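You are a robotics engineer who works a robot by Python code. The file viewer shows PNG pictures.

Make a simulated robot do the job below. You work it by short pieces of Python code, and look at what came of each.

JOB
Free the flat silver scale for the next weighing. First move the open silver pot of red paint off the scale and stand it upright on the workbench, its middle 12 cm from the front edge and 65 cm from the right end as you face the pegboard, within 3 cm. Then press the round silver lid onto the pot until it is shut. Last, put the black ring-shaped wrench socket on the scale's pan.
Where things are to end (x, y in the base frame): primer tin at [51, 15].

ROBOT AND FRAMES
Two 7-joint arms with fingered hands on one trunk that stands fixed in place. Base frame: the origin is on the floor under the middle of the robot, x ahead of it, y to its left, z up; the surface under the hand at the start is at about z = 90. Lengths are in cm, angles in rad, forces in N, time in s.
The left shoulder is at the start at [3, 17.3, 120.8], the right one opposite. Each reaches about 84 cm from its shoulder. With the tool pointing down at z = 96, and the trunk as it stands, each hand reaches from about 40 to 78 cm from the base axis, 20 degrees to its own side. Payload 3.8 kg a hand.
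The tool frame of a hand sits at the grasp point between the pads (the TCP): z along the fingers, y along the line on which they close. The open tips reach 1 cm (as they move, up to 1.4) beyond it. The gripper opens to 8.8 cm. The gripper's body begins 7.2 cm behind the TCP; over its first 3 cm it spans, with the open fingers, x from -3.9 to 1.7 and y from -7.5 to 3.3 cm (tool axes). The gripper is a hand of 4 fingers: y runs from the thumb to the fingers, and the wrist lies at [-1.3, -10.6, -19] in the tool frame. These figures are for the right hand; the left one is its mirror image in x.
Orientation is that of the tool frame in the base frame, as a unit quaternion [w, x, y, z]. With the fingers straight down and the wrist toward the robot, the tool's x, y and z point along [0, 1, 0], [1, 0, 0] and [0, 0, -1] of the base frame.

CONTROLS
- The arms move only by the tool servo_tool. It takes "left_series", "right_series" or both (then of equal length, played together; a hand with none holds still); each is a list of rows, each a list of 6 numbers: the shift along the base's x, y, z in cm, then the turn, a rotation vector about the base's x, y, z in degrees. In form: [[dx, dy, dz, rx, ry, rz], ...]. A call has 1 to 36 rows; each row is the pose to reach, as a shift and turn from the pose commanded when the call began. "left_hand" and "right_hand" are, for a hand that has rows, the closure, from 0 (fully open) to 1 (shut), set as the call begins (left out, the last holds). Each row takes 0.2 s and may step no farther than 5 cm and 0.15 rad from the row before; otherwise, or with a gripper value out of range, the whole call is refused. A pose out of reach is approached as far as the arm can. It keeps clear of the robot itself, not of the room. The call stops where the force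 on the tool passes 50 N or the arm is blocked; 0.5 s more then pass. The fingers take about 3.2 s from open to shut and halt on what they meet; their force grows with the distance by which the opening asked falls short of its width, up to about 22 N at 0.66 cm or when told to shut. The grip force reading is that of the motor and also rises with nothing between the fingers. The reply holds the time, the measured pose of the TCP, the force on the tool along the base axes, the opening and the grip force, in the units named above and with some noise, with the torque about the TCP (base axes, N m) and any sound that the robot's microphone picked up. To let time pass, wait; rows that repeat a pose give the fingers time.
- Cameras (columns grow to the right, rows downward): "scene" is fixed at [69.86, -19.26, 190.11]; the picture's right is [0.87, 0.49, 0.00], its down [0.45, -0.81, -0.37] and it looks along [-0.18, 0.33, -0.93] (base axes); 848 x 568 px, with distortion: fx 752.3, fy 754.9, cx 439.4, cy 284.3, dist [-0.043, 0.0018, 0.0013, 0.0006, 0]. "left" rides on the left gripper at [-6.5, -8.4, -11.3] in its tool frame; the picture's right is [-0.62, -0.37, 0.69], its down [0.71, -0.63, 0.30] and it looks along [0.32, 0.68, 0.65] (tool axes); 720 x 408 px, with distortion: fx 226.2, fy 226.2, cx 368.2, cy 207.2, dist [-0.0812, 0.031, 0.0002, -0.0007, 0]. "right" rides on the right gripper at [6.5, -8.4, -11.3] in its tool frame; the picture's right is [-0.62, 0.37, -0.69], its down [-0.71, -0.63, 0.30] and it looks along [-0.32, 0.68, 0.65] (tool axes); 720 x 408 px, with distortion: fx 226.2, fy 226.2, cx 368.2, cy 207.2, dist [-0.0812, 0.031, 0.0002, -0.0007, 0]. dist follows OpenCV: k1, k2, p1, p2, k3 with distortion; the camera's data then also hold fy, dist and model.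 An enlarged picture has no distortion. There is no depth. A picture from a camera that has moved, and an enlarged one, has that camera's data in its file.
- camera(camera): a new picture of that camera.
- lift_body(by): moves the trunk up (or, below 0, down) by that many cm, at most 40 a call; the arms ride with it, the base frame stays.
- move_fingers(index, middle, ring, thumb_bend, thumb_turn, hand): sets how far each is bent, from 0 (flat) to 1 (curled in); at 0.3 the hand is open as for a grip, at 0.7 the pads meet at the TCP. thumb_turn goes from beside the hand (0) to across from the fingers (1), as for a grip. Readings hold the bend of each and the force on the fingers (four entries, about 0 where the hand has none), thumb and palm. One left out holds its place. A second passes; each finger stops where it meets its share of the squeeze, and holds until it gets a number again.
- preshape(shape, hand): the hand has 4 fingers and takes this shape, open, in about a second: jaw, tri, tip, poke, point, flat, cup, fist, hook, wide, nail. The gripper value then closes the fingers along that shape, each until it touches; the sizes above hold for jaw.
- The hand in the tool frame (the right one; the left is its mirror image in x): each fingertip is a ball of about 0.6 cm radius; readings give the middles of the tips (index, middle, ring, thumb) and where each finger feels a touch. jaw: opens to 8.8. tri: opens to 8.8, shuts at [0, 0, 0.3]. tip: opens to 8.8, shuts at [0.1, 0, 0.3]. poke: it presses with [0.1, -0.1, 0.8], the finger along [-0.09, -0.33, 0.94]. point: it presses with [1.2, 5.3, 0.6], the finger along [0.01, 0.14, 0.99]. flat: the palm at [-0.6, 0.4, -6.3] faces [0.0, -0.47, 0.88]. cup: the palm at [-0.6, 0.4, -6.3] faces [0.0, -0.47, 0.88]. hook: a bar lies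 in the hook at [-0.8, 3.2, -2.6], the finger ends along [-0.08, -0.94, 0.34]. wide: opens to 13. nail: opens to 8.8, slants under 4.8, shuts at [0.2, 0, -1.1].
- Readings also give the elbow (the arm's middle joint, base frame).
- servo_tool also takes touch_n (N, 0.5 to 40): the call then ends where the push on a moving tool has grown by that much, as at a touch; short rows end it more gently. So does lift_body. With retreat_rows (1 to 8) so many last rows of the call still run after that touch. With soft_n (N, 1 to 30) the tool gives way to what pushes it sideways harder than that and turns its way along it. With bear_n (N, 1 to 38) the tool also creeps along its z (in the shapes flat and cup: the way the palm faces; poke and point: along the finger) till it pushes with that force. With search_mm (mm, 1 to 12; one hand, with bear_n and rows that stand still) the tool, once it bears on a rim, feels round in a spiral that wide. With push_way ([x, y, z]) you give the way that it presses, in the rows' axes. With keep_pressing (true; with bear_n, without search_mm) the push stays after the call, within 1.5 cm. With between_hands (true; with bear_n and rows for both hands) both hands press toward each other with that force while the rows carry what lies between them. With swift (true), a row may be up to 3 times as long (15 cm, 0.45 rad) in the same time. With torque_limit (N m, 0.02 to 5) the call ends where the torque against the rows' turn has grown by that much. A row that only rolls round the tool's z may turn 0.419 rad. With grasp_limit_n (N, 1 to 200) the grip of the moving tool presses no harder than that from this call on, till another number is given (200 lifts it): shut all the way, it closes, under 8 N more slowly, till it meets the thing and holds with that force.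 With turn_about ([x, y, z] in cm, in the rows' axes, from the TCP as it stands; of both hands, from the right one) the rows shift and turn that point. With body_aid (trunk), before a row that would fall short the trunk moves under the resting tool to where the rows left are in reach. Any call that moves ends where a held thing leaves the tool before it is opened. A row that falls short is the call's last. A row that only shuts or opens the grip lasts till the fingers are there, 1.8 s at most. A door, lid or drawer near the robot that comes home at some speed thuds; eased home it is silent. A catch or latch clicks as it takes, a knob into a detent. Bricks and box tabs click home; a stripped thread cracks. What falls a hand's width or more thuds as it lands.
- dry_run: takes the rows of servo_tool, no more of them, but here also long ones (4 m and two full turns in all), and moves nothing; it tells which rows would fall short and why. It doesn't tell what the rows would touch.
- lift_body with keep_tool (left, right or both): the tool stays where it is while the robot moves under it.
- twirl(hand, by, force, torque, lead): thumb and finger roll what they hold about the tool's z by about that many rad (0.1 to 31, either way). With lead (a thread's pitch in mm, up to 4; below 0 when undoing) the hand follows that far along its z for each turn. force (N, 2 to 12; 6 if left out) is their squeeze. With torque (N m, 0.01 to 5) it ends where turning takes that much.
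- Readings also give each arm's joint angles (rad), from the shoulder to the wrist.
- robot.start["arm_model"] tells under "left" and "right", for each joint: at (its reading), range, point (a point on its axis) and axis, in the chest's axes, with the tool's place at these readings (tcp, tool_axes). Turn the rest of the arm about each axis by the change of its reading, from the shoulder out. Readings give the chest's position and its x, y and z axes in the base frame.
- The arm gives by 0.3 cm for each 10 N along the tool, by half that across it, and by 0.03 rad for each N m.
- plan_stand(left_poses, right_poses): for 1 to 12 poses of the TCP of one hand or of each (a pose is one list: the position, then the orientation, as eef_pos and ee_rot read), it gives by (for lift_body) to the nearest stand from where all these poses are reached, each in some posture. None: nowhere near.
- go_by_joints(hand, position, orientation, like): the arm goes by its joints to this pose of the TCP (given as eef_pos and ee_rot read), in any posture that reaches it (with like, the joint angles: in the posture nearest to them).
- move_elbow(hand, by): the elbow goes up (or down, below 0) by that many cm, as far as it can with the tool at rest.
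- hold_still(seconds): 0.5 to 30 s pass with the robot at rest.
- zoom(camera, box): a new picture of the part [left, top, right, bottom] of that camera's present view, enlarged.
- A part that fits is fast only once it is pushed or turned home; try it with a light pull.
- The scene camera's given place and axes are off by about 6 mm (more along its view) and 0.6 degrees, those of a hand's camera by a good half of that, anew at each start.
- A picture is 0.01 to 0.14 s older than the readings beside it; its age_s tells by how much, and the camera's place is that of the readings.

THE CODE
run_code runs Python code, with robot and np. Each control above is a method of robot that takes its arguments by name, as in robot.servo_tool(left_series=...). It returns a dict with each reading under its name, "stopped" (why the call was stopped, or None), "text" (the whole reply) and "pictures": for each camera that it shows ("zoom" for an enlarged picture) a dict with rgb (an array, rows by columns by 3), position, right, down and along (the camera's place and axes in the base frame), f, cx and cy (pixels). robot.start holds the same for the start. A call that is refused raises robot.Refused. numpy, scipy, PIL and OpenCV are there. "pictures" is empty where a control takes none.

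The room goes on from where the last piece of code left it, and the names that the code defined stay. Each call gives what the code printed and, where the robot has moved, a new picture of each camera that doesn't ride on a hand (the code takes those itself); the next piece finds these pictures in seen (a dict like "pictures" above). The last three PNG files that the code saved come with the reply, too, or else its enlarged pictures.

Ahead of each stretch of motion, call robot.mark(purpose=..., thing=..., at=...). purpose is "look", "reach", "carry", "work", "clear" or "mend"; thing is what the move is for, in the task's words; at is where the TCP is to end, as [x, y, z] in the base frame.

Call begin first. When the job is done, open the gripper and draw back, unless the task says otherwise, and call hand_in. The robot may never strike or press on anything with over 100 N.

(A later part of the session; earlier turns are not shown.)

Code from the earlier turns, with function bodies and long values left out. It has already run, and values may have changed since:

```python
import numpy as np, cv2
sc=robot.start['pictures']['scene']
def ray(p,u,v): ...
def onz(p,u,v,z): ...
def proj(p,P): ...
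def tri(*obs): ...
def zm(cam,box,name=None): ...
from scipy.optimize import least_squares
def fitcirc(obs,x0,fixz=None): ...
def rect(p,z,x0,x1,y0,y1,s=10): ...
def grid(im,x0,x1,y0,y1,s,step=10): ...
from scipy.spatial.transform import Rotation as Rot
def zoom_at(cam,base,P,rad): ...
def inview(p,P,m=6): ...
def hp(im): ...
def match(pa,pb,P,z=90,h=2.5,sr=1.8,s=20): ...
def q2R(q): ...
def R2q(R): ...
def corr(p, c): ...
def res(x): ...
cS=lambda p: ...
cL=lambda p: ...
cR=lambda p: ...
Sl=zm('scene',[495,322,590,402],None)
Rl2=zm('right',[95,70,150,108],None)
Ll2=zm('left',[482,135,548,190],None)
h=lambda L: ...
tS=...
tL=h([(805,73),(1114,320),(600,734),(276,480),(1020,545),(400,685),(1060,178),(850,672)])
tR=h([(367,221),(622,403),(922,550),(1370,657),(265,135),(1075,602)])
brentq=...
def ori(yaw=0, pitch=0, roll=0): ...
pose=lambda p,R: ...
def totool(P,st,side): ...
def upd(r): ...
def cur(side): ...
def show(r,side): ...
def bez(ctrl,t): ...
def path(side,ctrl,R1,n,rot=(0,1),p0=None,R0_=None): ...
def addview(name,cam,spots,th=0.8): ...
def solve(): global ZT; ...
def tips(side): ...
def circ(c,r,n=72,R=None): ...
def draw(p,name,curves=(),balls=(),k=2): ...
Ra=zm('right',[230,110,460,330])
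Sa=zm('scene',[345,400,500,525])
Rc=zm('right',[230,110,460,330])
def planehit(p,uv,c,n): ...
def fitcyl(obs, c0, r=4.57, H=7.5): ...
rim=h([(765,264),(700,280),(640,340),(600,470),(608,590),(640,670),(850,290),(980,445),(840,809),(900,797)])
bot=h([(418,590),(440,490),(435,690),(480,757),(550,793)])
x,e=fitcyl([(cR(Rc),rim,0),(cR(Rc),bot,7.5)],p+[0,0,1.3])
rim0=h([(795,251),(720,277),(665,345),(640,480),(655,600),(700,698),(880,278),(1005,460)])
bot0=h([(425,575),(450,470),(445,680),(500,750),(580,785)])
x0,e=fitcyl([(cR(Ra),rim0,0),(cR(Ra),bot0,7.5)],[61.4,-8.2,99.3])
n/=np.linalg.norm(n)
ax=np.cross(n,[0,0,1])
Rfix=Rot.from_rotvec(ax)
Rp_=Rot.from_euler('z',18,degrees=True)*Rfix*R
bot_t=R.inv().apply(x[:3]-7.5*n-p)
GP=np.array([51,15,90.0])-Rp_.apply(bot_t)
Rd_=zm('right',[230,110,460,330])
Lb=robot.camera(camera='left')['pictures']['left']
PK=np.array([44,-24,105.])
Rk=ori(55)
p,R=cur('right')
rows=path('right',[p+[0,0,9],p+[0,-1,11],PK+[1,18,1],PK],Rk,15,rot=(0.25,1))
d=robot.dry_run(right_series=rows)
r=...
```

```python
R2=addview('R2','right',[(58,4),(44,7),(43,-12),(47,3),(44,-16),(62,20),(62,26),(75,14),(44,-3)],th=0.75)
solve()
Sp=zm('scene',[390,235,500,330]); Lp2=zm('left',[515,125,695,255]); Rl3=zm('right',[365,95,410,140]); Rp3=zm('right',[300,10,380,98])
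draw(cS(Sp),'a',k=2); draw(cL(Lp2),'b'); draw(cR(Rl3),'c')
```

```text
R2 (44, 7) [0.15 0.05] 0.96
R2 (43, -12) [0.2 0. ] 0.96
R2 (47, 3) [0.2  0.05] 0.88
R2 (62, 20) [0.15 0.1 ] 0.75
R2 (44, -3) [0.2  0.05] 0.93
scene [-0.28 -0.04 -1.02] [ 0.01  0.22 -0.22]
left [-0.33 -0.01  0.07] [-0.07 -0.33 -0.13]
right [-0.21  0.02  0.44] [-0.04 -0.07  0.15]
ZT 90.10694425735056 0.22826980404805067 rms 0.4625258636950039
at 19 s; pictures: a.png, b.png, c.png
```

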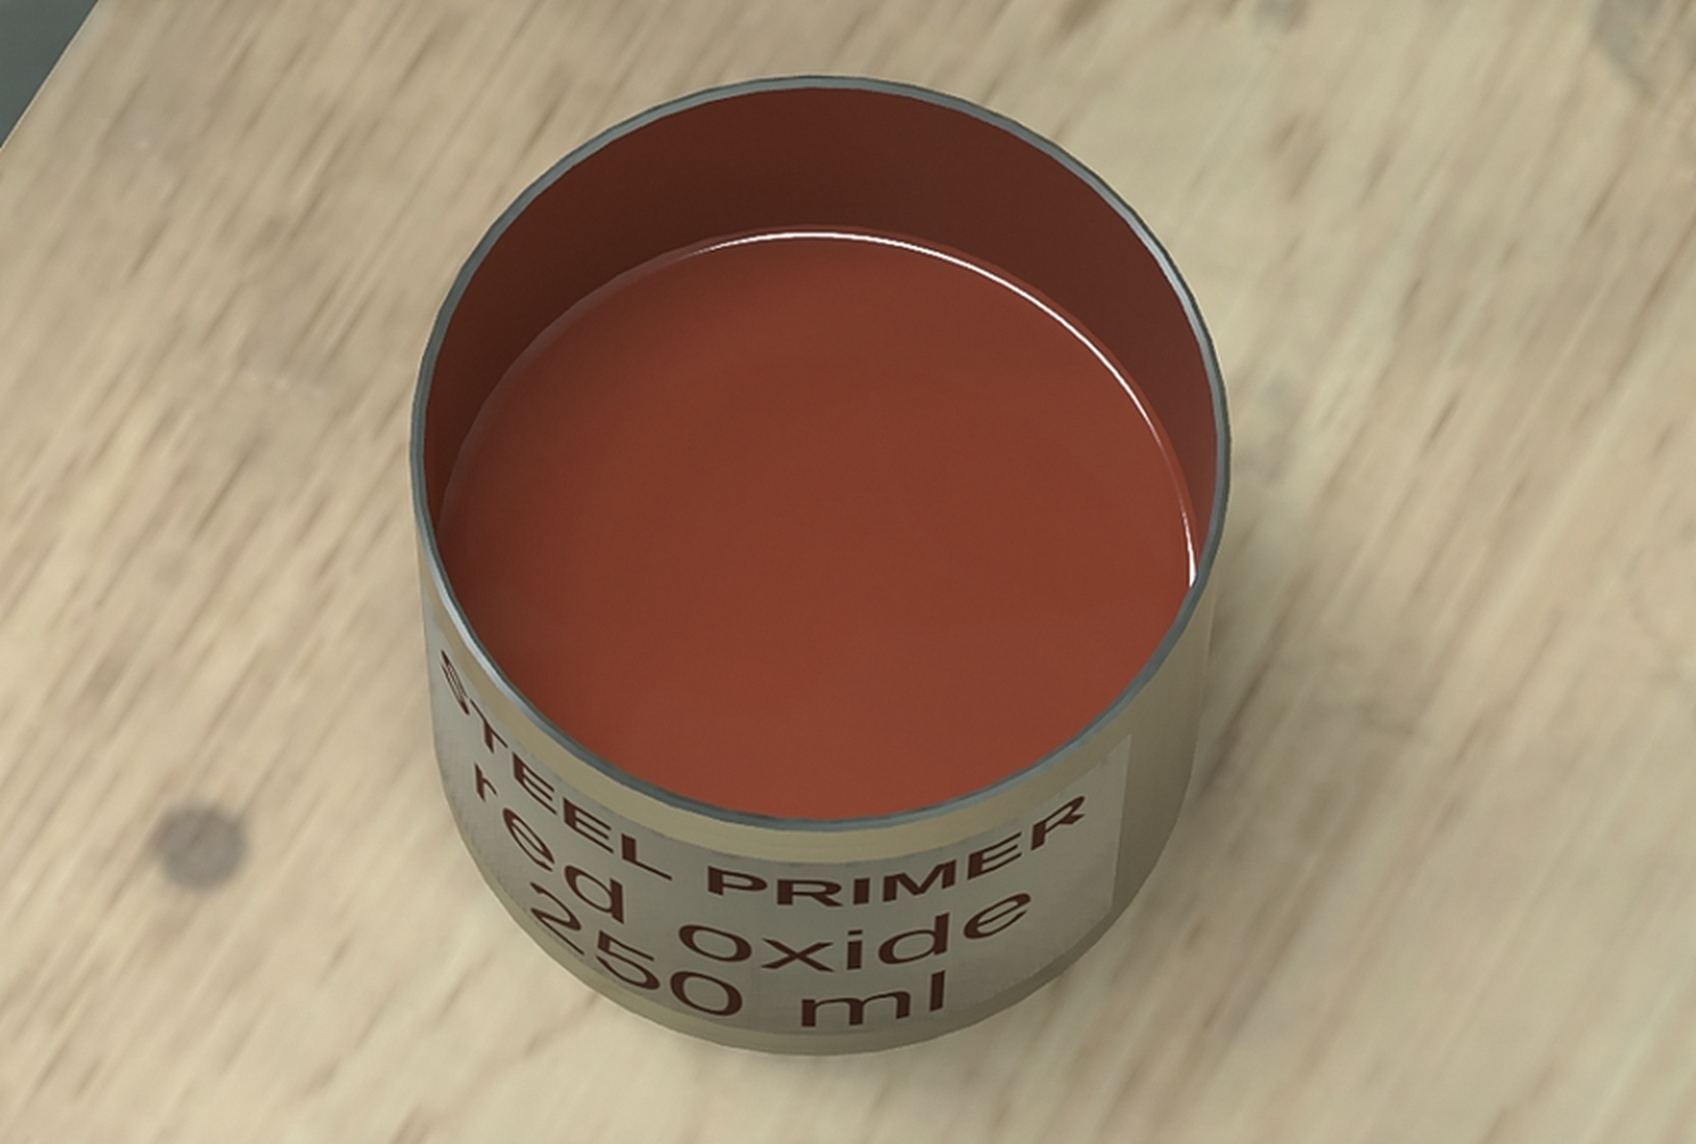

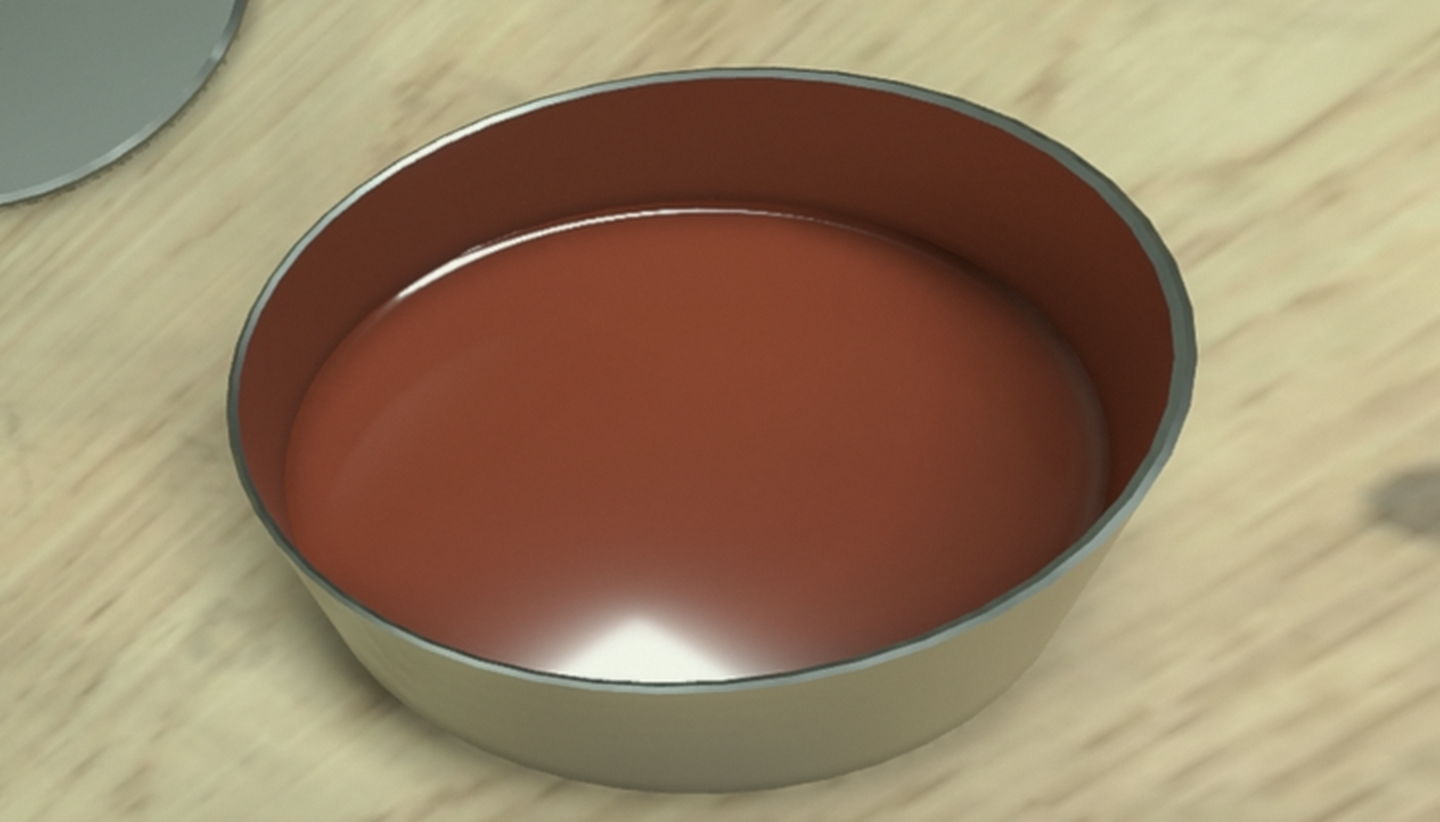

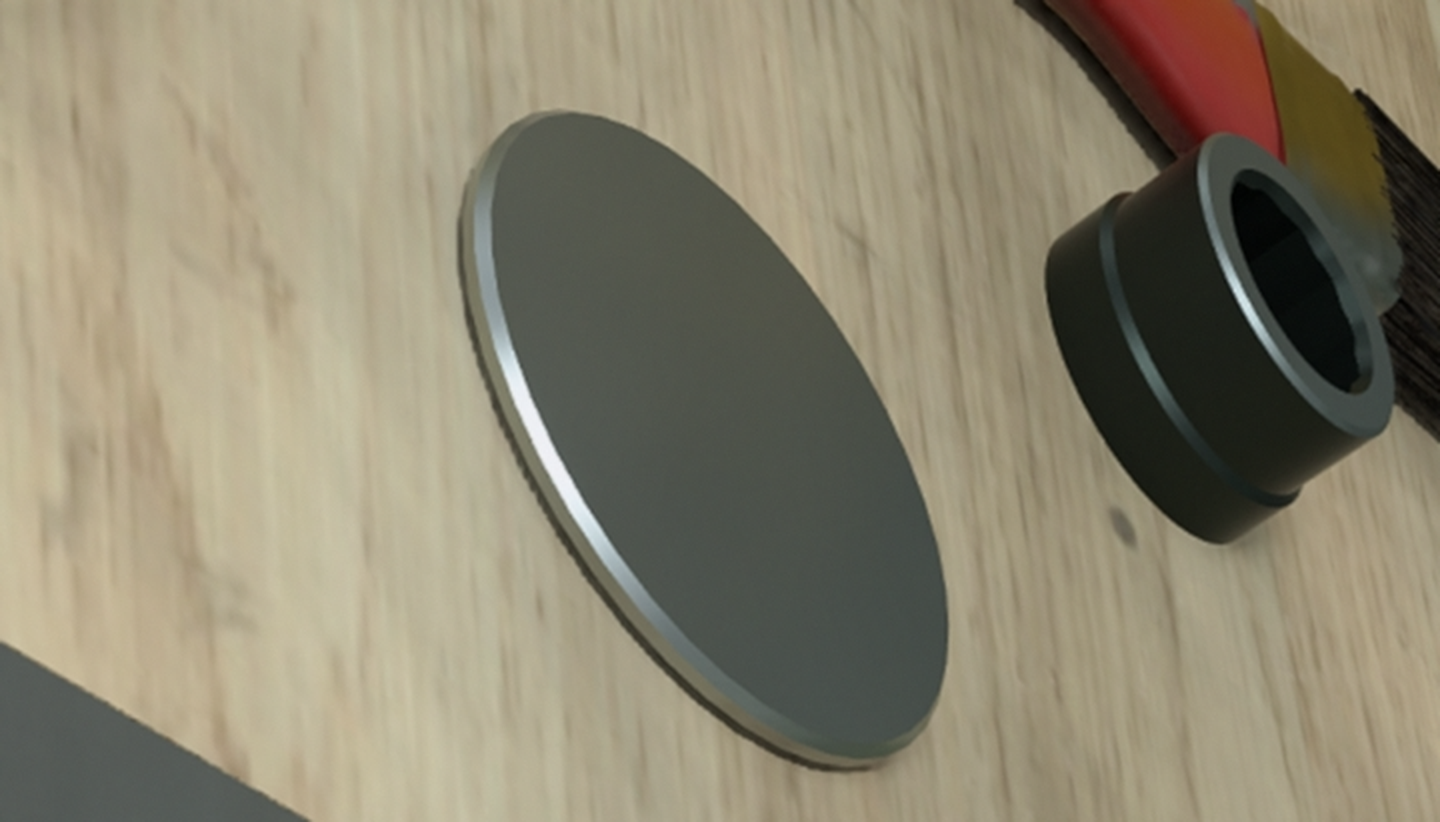

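```python
pS=h([(820,74),(410,455),(1231,450),(825,831),(530,185),(1110,183),(1100,735),(540,730)])
pL=h([(760,67),(228,405),(1197,350),(660,695),(1085,160),(400,160),(1000,615),(400,640),(1150,220)])
print('pot',fitcirc([(cS(Sp),pS),(cL(Lp2),pL)],[51,15,97.5,4.5]))
print('pot bottom',fitcirc([(cS(Sp),h([(820,1055),(600,990),(1020,1000),(1170,830),(470,840)])),(cL(Lp2),h([(690,793),(500,757),(900,753),(400,700)]))],[51,15,90,4.5]))
tR3=h([(575,113),(492,230),(948,620),(860,743),(600,528),(800,275),(700,660)])
print('lid top',fitcirc([(cS(Sl),tS),(cL(Ll2),tL),(cR(Rl2),tR),(cR(Rl3),tR3)],[67.9,12.7,91,4.7]))
x,e=fitcirc([(cR(Rl3),tR3)],[67.9,12.7,91,4.7],fixz=90.55); print(x,e)
for uv in h([(540,462),(531,468),(524,473)]):
    print(brentq(lambda z:np.hypot(*(onz(cR(Rl3),*uv,z)[:2]-x[:2]))-x[3]-0.15,88,92))
LID=np.array([68.1,12.75]); Rl_=ori(-4,0.6)
GL=np.array([*LID,91.6])-Rl_.apply([0.3,0,0])
rows=path('left',[GL+[-3,6,17],GL+[0,0,10],GL],Rl_,13,rot=(0,.7))
print(np.array(rows)[:,:3]+cur('left')[0]); print(robot.dry_run(left_series=rows)['text'])
```

```text
pot (array([51.13, 15.24, 97.55,  4.59]), 0.028)
pot bottom (array([51.17, 15.25, 89.9 ,  4.52]), 0.015)
lid top (array([68.21, 12.87, 90.61,  4.7 ]), 0.036)
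[68.31 12.97 90.55  4.71] 0.05
90.38778884754538
90.23453546955949
90.11275063078594
[[ 52.34  28.4  110.93]
 [ 53.44  27.53 110.7 ]
 [ 55.17  26.11 110.27]
 [ 57.39  24.22 109.55]
 [ 59.89  21.96 108.43]
 [ 62.41  19.49 106.79]
 [ 64.65  17.06 104.53]
 [ 66.35  15.   101.7 ]
 [ 67.38  13.58  98.62]
 [ 67.87  12.82  95.76]
 [ 68.04  12.53  93.5 ]
 [ 68.08  12.46  92.08]
 [ 68.08  12.45  91.6 ]]
every row is in reach
left fingertips at the last pose, as now bent (base frame): [[73.0, 11.6, 91.5], [73.2, 13.0, 91.4], [73.3, 14.4, 91.7], [63.1, 12.8, 91.5]]
at 19 s; pictures: scene
```

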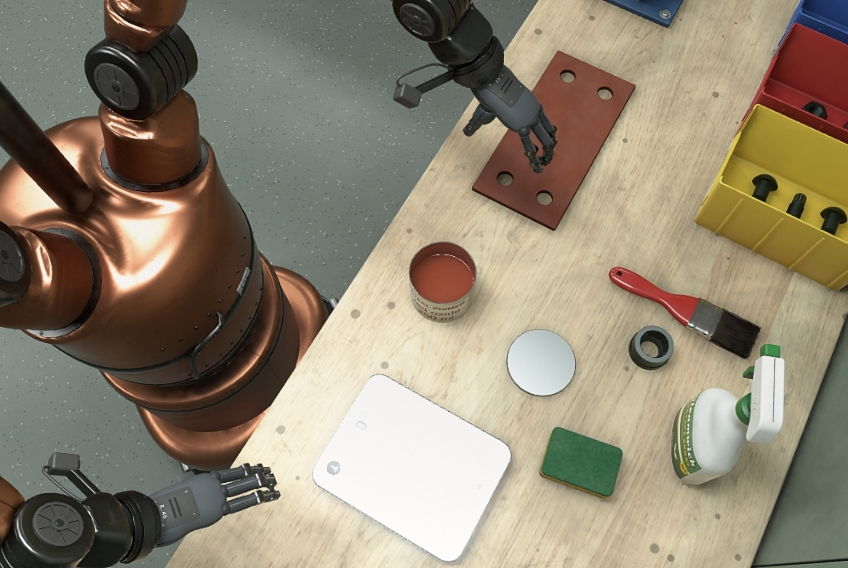

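```python
LID=np.array([68.2,12.85]); GL=np.array([*LID,91.6])-Rl_.apply([0.3,0,0])
robot.mark(purpose='reach',thing='round silver lid',at=(GL-[0,0,1.1]).tolist())
r=upd(robot.preshape(shape='wide',hand='left'))
rows=path('left',[GL+[-3,6,17],GL+[0,0,10],GL],Rl_,13,rot=(0,.7),p0=[52.1,28.68,111.0])
r=upd(robot.servo_tool(left_series=rows,left_hand=0.18)); show(r,'left')
def lidviews(c,R=None):
    global La,Sa,Ra2
    La=zm('left',[290,110,520,320]); Sa=zoom_at('scene',sc,c,6); Ra2=zoom_at('right',R2,np.array(c),7.5)
    cs=[circ(c,4.7,R=R)]
    draw(cL(La),'a',cs,tips('left')); draw(cS(Sa),'b',cs,tips('left'),k=1); draw(cR(Ra2),'c',cs,tips('left'))
lidviews([*LID,90.58])
```

```text
time_s: 23.4
left_eef_pos: [68.27, 12.63, 91.46]
left_ee_rot: [0.004, 0.733, 0.68, 0.004]
left_ft_force: [0.6, 0.2, -0.3]
left_moment: [-0.01, 0.01, 0.03]
left_width: 10.74
left_grasp_force: 0.0
left_shape: wide
left_bend: [0.24, 0.24, 0.23, 0.03, 1.0]
left_finger forces: [0.0, 0.0, 0.0, 0.0, 0.0, 0.0]
left_fingertips: [[-0.47, 5.93, -0.37], [0.89, 5.93, -0.17], [2.34, 5.99, -0.5], [0.01, -6.04, -0.38]]
left_joint angles: [-0.133, 0.967, -0.136, 1.244, -0.569, 0.335, 0.386]
left_elbow: [31.44, 19.91, 124.36]
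left joints allow a turn about the tool's z of: [1.047, -1.222]
trunk travel left (down, up): [-9.5, 49.5]
chest position: [0.02, 0.05, 108.76]
stopped: None
at 23 s; pictures: scene, a.png, b.png, c.png
```

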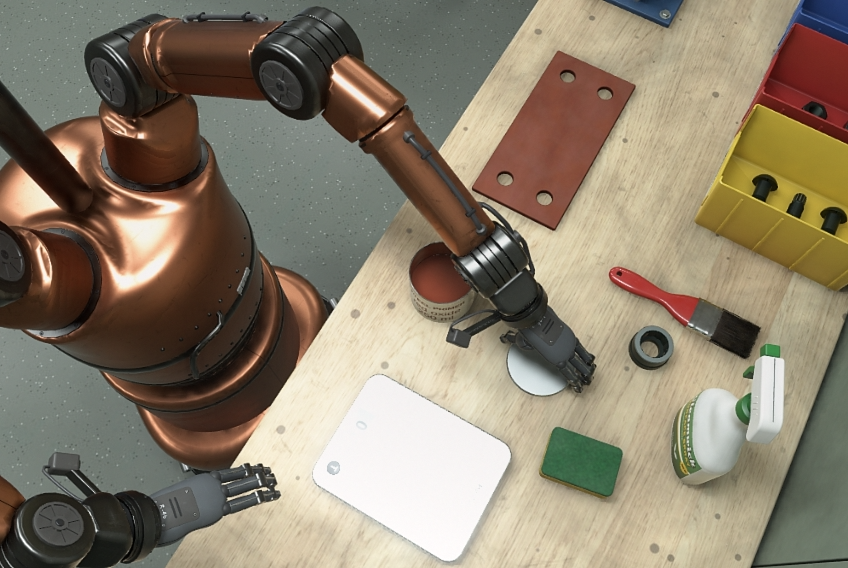

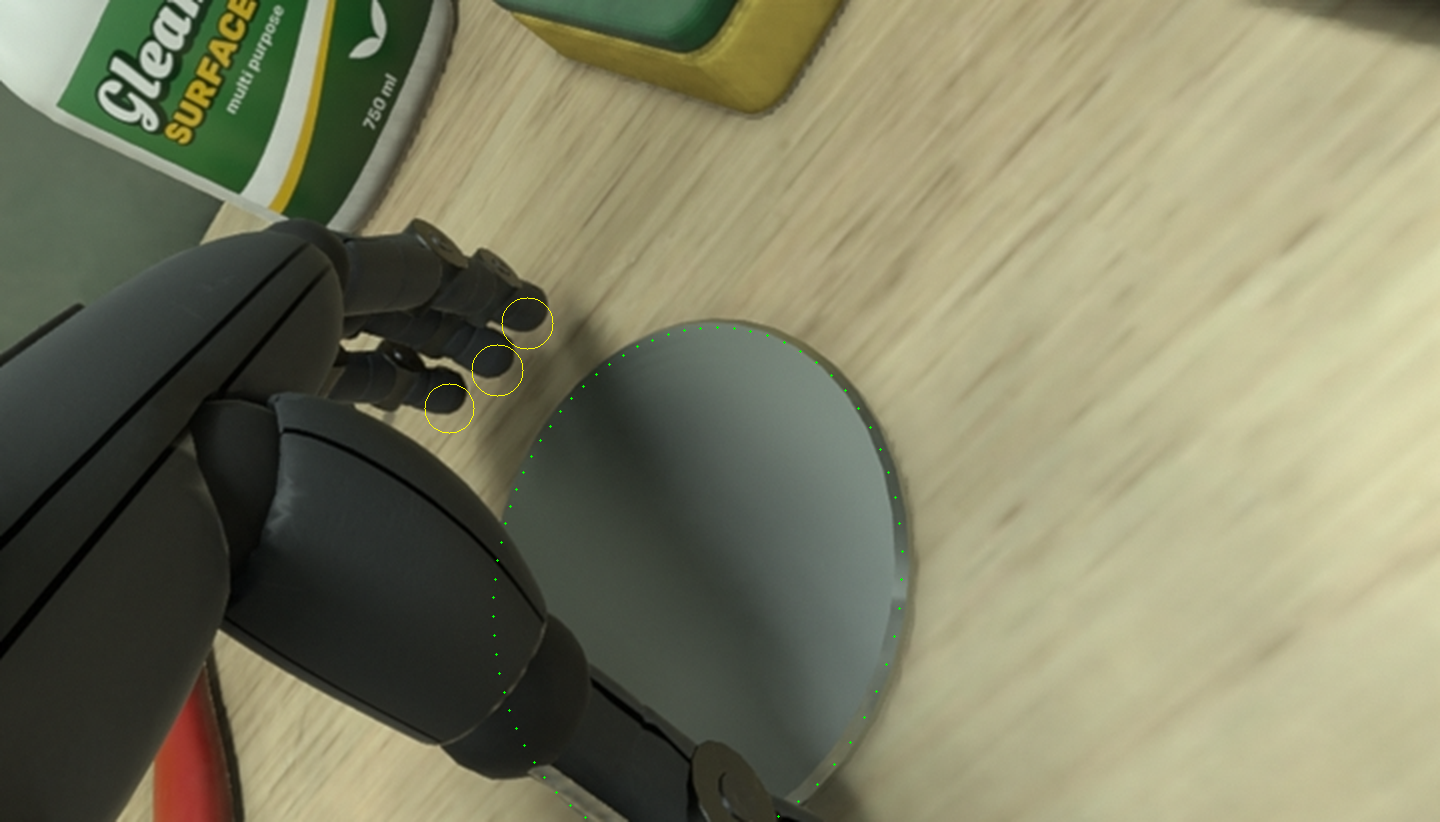

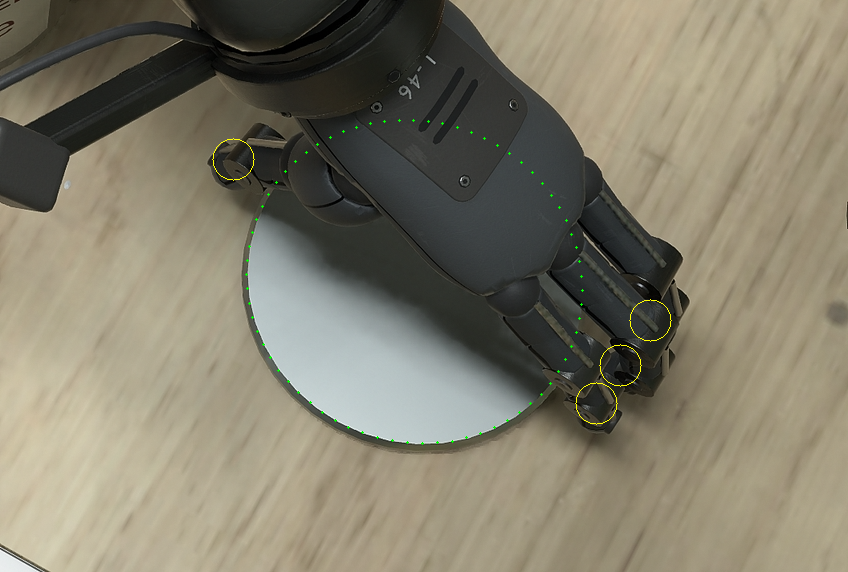

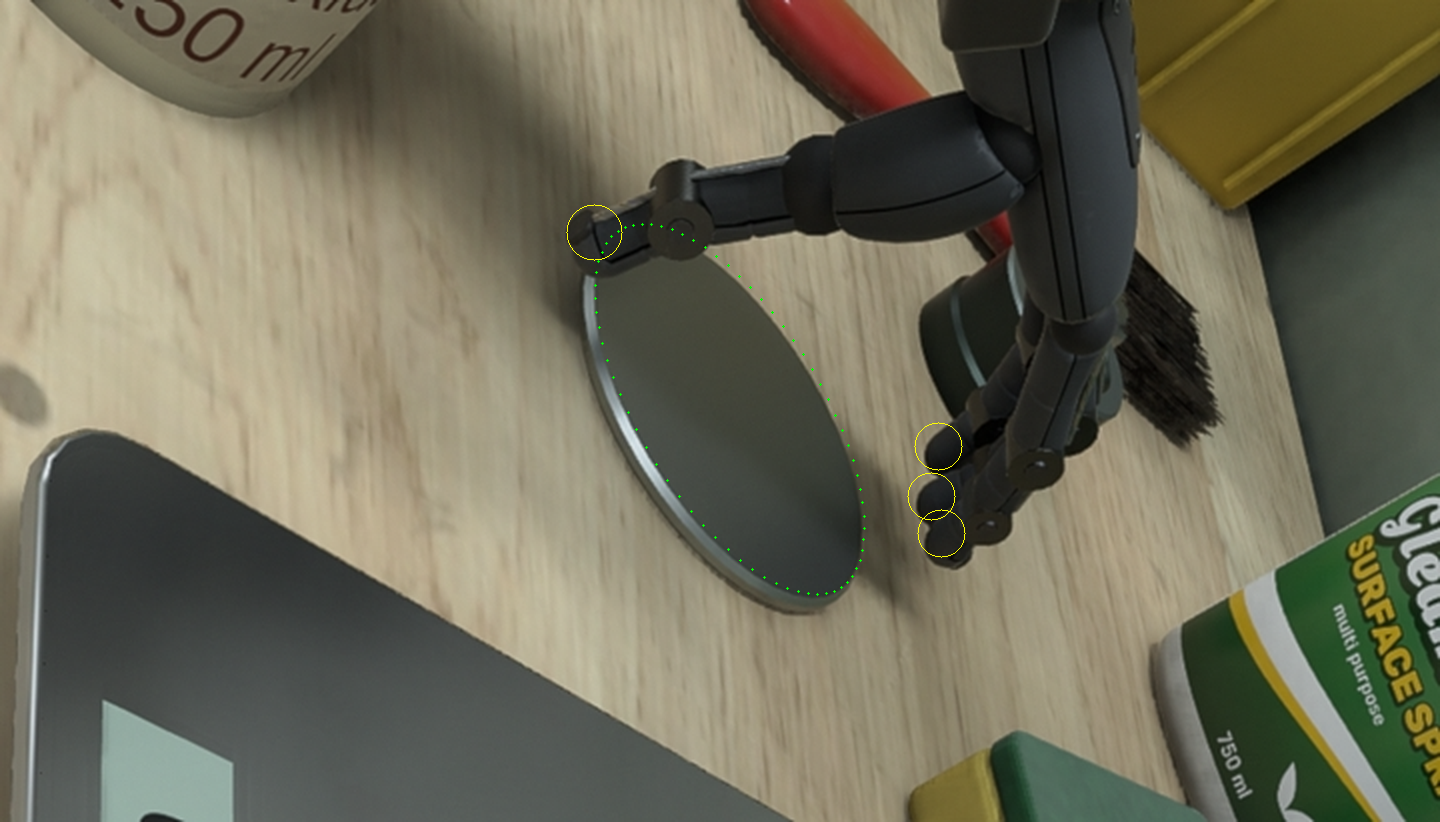

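```python
La0=La
r=upd(robot.servo_tool(left_series=[[-0.1,0.1,-0.3,0,0,0],[-0.12,0.1,-0.5,0,0,0]]+[[-0.12,0.1,-0.5,0,0,0]]*3,bear_n=3)); show(r,'left')
print(tips('left'))
lidviews([*LID,90.58])
```

```text
time_s: 24.7
left_eef_pos: [68.01, 12.69, 90.31]
left_ee_rot: [0.004, 0.733, 0.68, 0.004]
left_ft_force: [0.0, 0.0, 0.0]
left_mean force: [0.0, -0.15, -0.31]
left_moment: [0.01, -0.02, -0.01]
left_width: 10.74
left_grasp_force: 0.1
left_shape: wide
left_bend: [0.24, 0.24, 0.23, 0.03, 1.0]
left_finger forces: [0.0, 0.0, 0.0, 0.0, 0.0, 0.1]
left_fingertips: [[-0.47, 5.93, -0.37], [0.89, 5.93, -0.17], [2.34, 5.99, -0.5], [0.01, -6.04, -0.38]]
left_joint angles: [-0.133, 0.983, -0.148, 1.253, -0.572, 0.307, 0.394]
left_elbow: [31.32, 19.23, 123.87]
left joints allow a turn about the tool's z of: [1.047, -1.222]
trunk travel left (down, up): [-9.5, 49.5]
chest position: [0.02, 0.05, 108.76]
stopped: None
[[73.88 11.78 90.75]
 [73.99 13.13 90.55]
 [74.15 14.57 90.88]
 [61.98 13.15 90.62]]
at 25 s; pictures: scene, a.png, b.png, c.png
```

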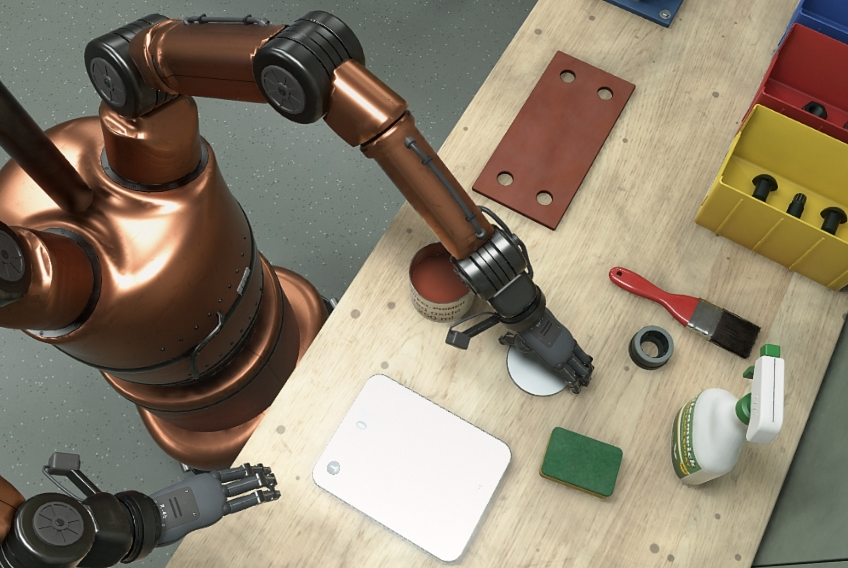

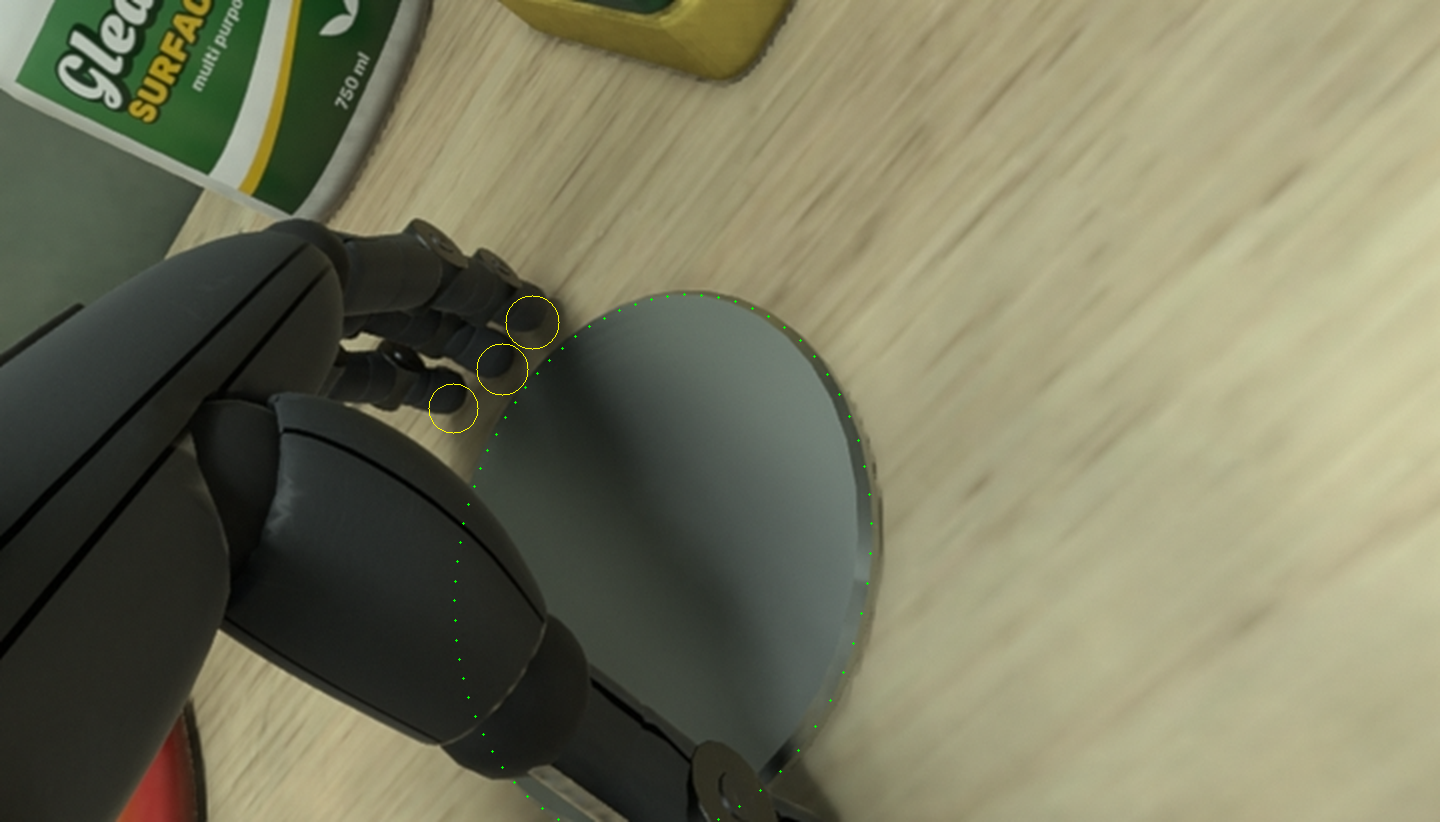

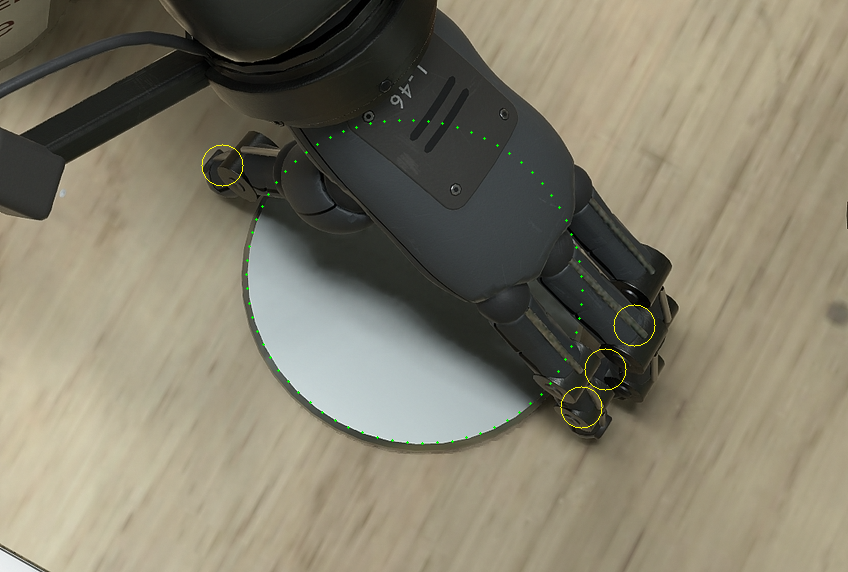

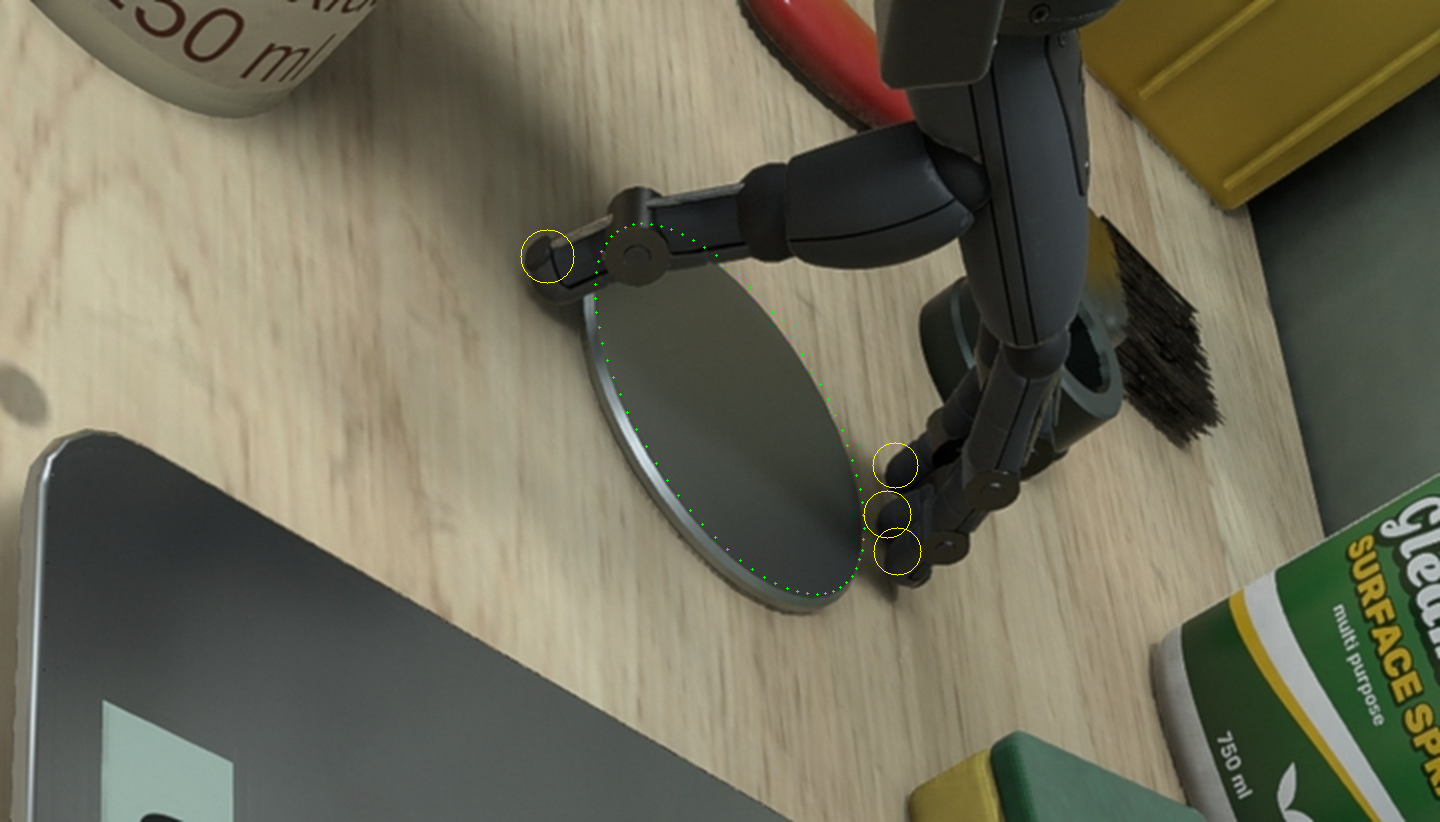

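```python
r=upd(robot.servo_tool(left_series=[[0,0,0,0,0,0]]*3,bear_n=3)); show(r,'left')
print(tips('left'))
```

```text
time_s: 25.8
left_eef_pos: [68.01, 12.71, 90.29]
left_ee_rot: [0.005, 0.732, 0.681, 0.005]
left_ft_force: [-0.4, 0.7, 2.3]
left_mean force: [-0.14, -0.41, 1.37]
left_moment: [0.02, -0.12, 0.0]
left_width: 10.88
left_grasp_force: 0.1
left_shape: wide
left_bend: [0.24, 0.24, 0.23, 0.0, 1.0]
left_finger forces: [0.0, 1.7, 0.1, 0.0, 0.3, 0.0]
left_fingertips: [[-0.47, 5.93, -0.37], [0.91, 5.97, -0.3], [2.34, 5.99, -0.5], [-0.02, -5.86, -0.44]]
left_touch: [-, [0.83, 6.29, 0.39], -, -]
left_joint angles: [-0.134, 0.986, -0.154, 1.257, -0.572, 0.298, 0.398]
left_elbow: [31.68, 19.23, 124.04]
left joints allow a turn about the tool's z of: [1.047, -1.222]
trunk travel left (down, up): [-9.5, 49.5]
chest position: [0.07, -0.05, 108.75]
stopped: None
[[73.88 11.81 90.74]
 [74.03 13.19 90.67]
 [74.15 14.61 90.88]
 [62.16 13.11 90.65]]
at 26 s; pictures: scene
```

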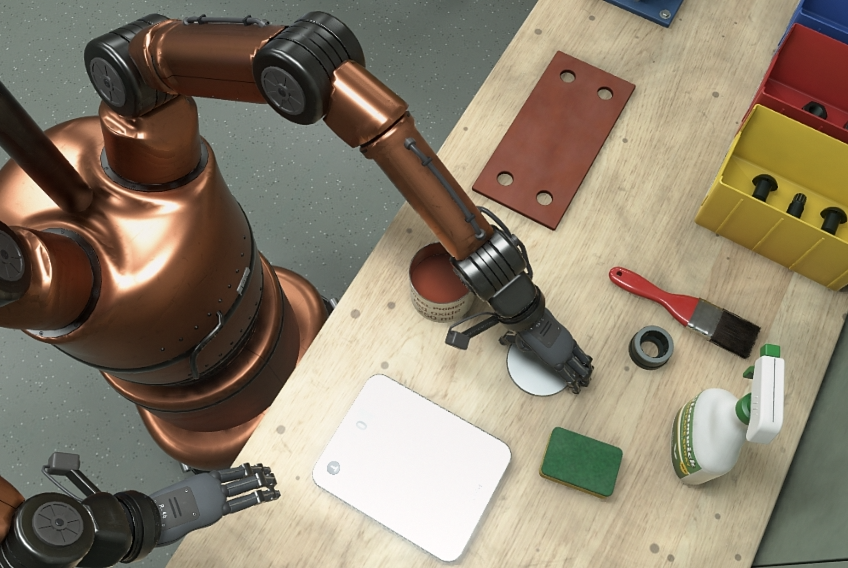

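```python
r=upd(robot.servo_tool(left_series=[[0,0,0,1.5,-0.5,0]]*6,left_hand=1.0,bear_n=4,grasp_limit_n=8)); show(r,'left')
print(tips('left'))
lidviews([*LID,90.5])
```

```text
time_s: 27.5
left_eef_pos: [68.13, 12.53, 90.54]
left_ee_rot: [0.001, 0.733, 0.68, 0.018]
left_ft_force: [3.0, -0.3, 6.9]
left_mean force: [1.63, 0.02, 5.84]
left_moment: [-0.03, -0.27, 0.03]
left_width: 9.97
left_grasp_force: 0.1
left_shape: wide
left_bend: [0.35, 0.28, 0.4, 0.08, 1.0]
left_finger forces: [4.1, 1.2, 0.4, 0.1, 0.0, 0.1]
left_fingertips: [[-0.54, 4.52, 0.25], [0.98, 5.3, 0.2], [2.26, 3.9, 0.0], [0.02, -6.24, -0.48]]
left_touch: [[-0.78, 4.8, 0.77], [0.65, 5.62, 0.87], [2.2, 3.45, 0.32], -]
left_joint angles: [-0.166, 0.984, -0.19, 1.26, -0.585, 0.288, 0.421]
left_elbow: [31.38, 18.76, 124.35]
left joints allow a turn about the tool's z of: [1.047, -1.222]
trunk travel left (down, up): [-9.5, 49.5]
chest position: [0.07, -0.06, 108.75]
stopped: None
[[72.6  11.66 90.39]
 [73.49 13.11 90.5 ]
 [72.19 14.49 90.7 ]
 [61.9  13.01 90.86]]
at 28 s; pictures: scene, a.png, b.png, c.png
```

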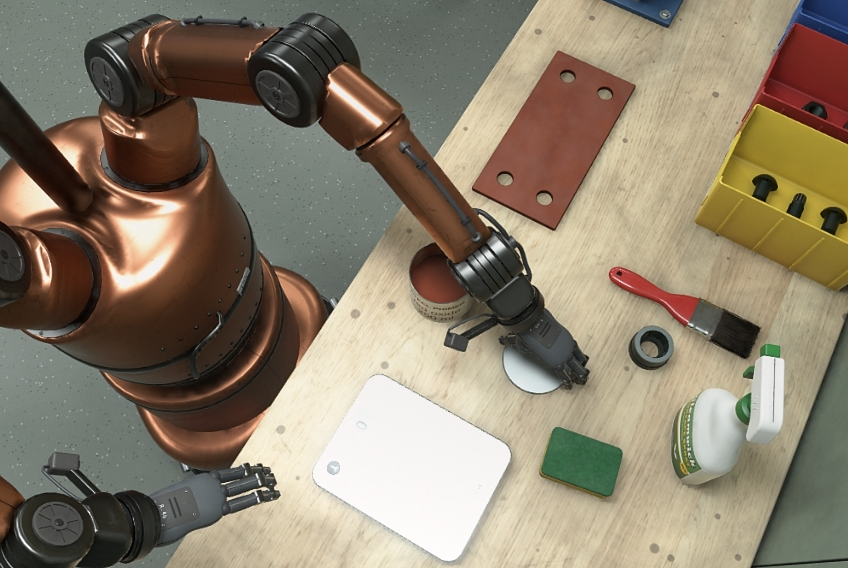

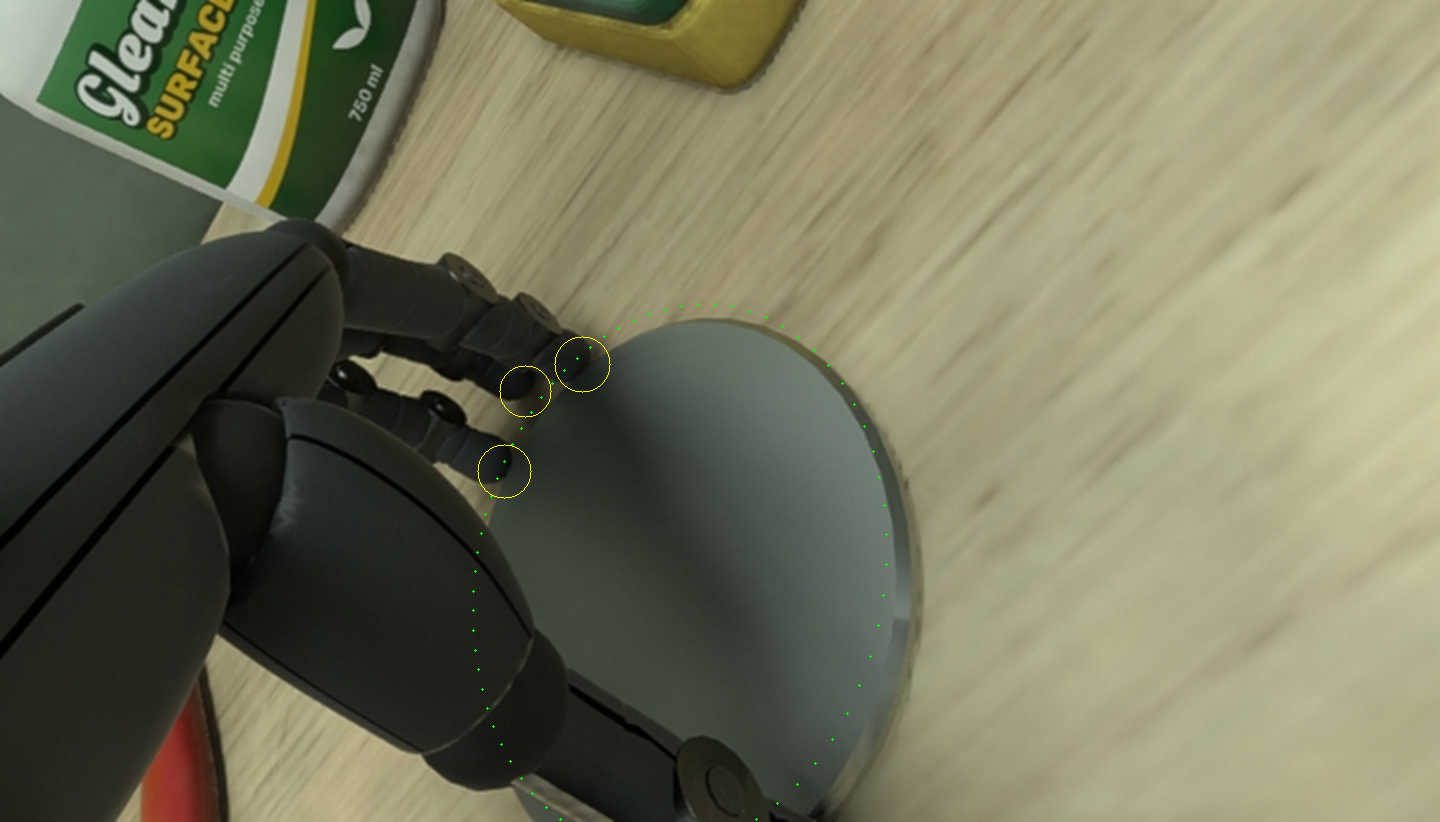

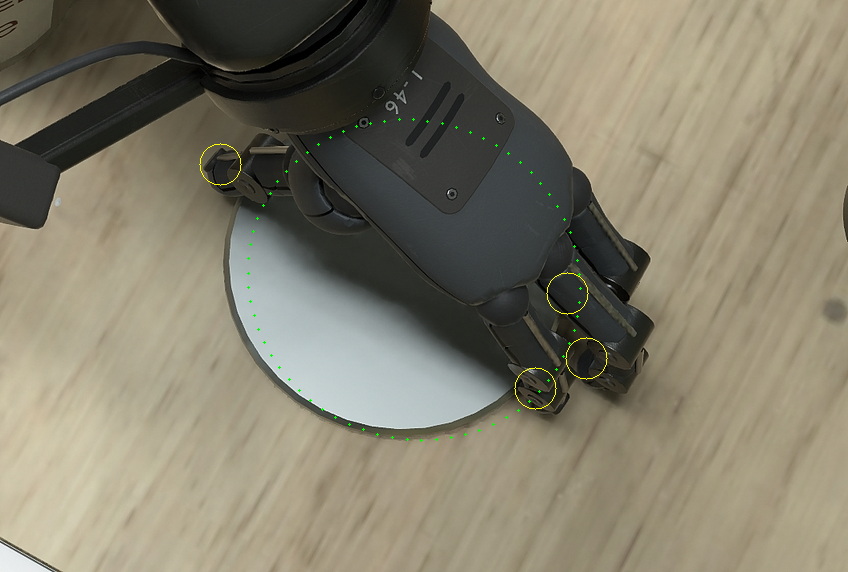

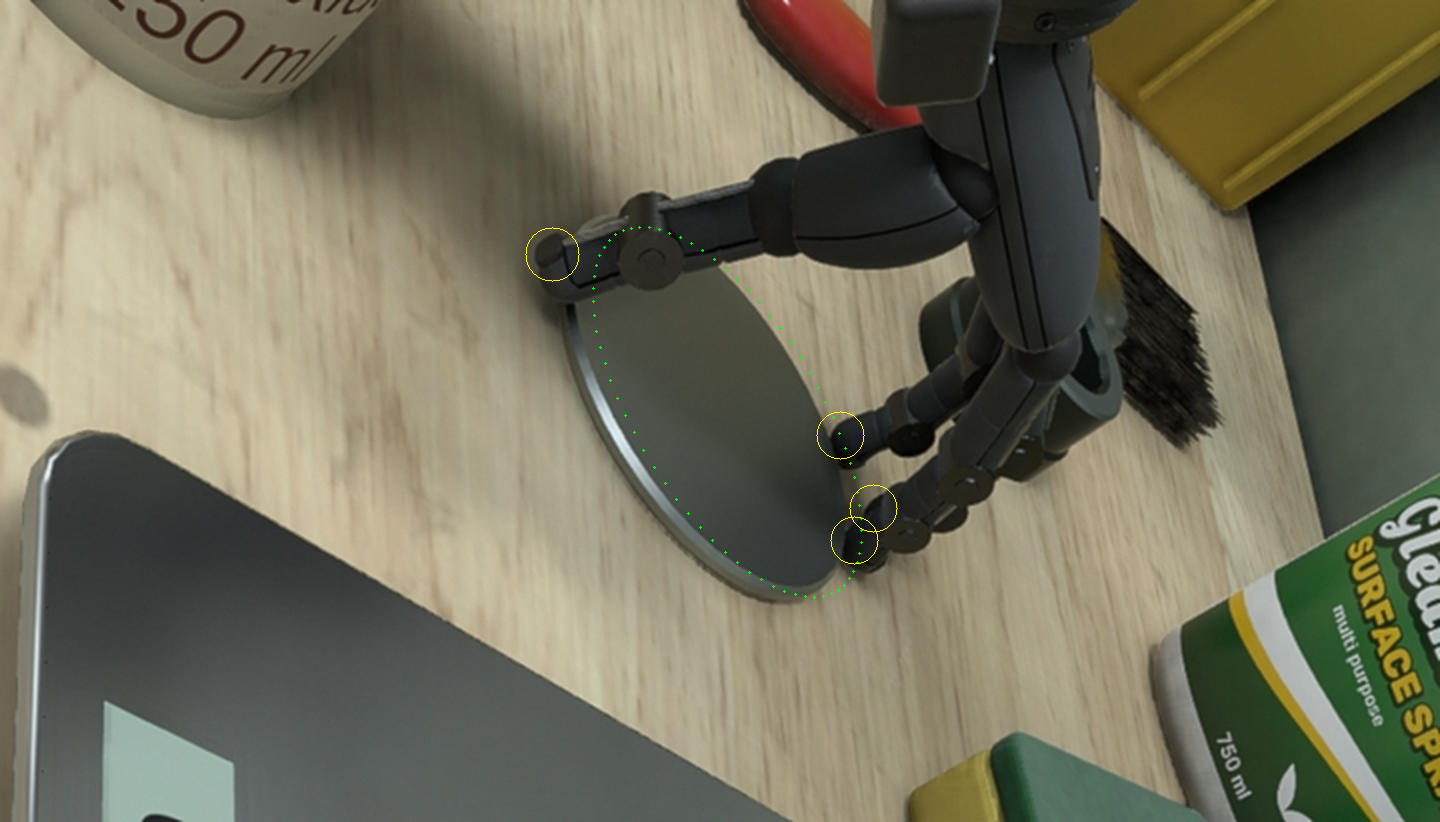

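```python
r=robot.camera(camera='left'); print(r['text']); print([k for k in r])
```

```text
taken
['stopped', 'text', 'taken', 'pictures']
at 28 s; pictures: none, as the robot has not moved
```

```python
r=upd(robot.servo_tool(left_series=[[0,0,-0.08,-0.8,-1.2,0]]*5,bear_n=4)); show(r,'left')
print(tips('left'))
lidviews([67.5,12.9,90.5])
```

```text
time_s: 29.0
left_eef_pos: [68.09, 12.54, 90.57]
left_ee_rot: [0.013, 0.729, 0.684, 0.019]
left_ft_force: [2.3, -0.2, 5.6]
left_mean force: [1.9, -0.17, 5.08]
left_moment: [-0.04, -0.19, 0.01]
left_width: 10.33
left_grasp_force: 7.8
left_shape: wide
left_bend: [0.42, 0.29, 0.4, 0.0, 1.0]
left_finger forces: [5.0, 0.0, 0.0, 0.0, 0.1, 0.0]
left_fingertips: [[-0.49, 3.67, 0.31], [0.86, 5.17, 0.2], [2.27, 3.96, 0.01], [-0.06, -6.89, -1.2]]
left_touch: [[-0.82, 3.99, 0.88], -, -, -]
left_joint angles: [-0.175, 0.976, -0.213, 1.288, -0.583, 0.246, 0.443]
left_elbow: [31.17, 18.84, 124.58]
left joints allow a turn about the tool's z of: [1.047, -1.396]
trunk travel left (down, up): [-9.5, 49.5]
chest position: [0.08, -0.06, 108.75]
stopped: None
[[71.73 11.82 90.42]
 [73.31 13.07 90.61]
 [72.18 14.55 90.76]
 [61.16 12.91 91.46]]
at 29 s; pictures: scene, a.png, b.png, c.png
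```

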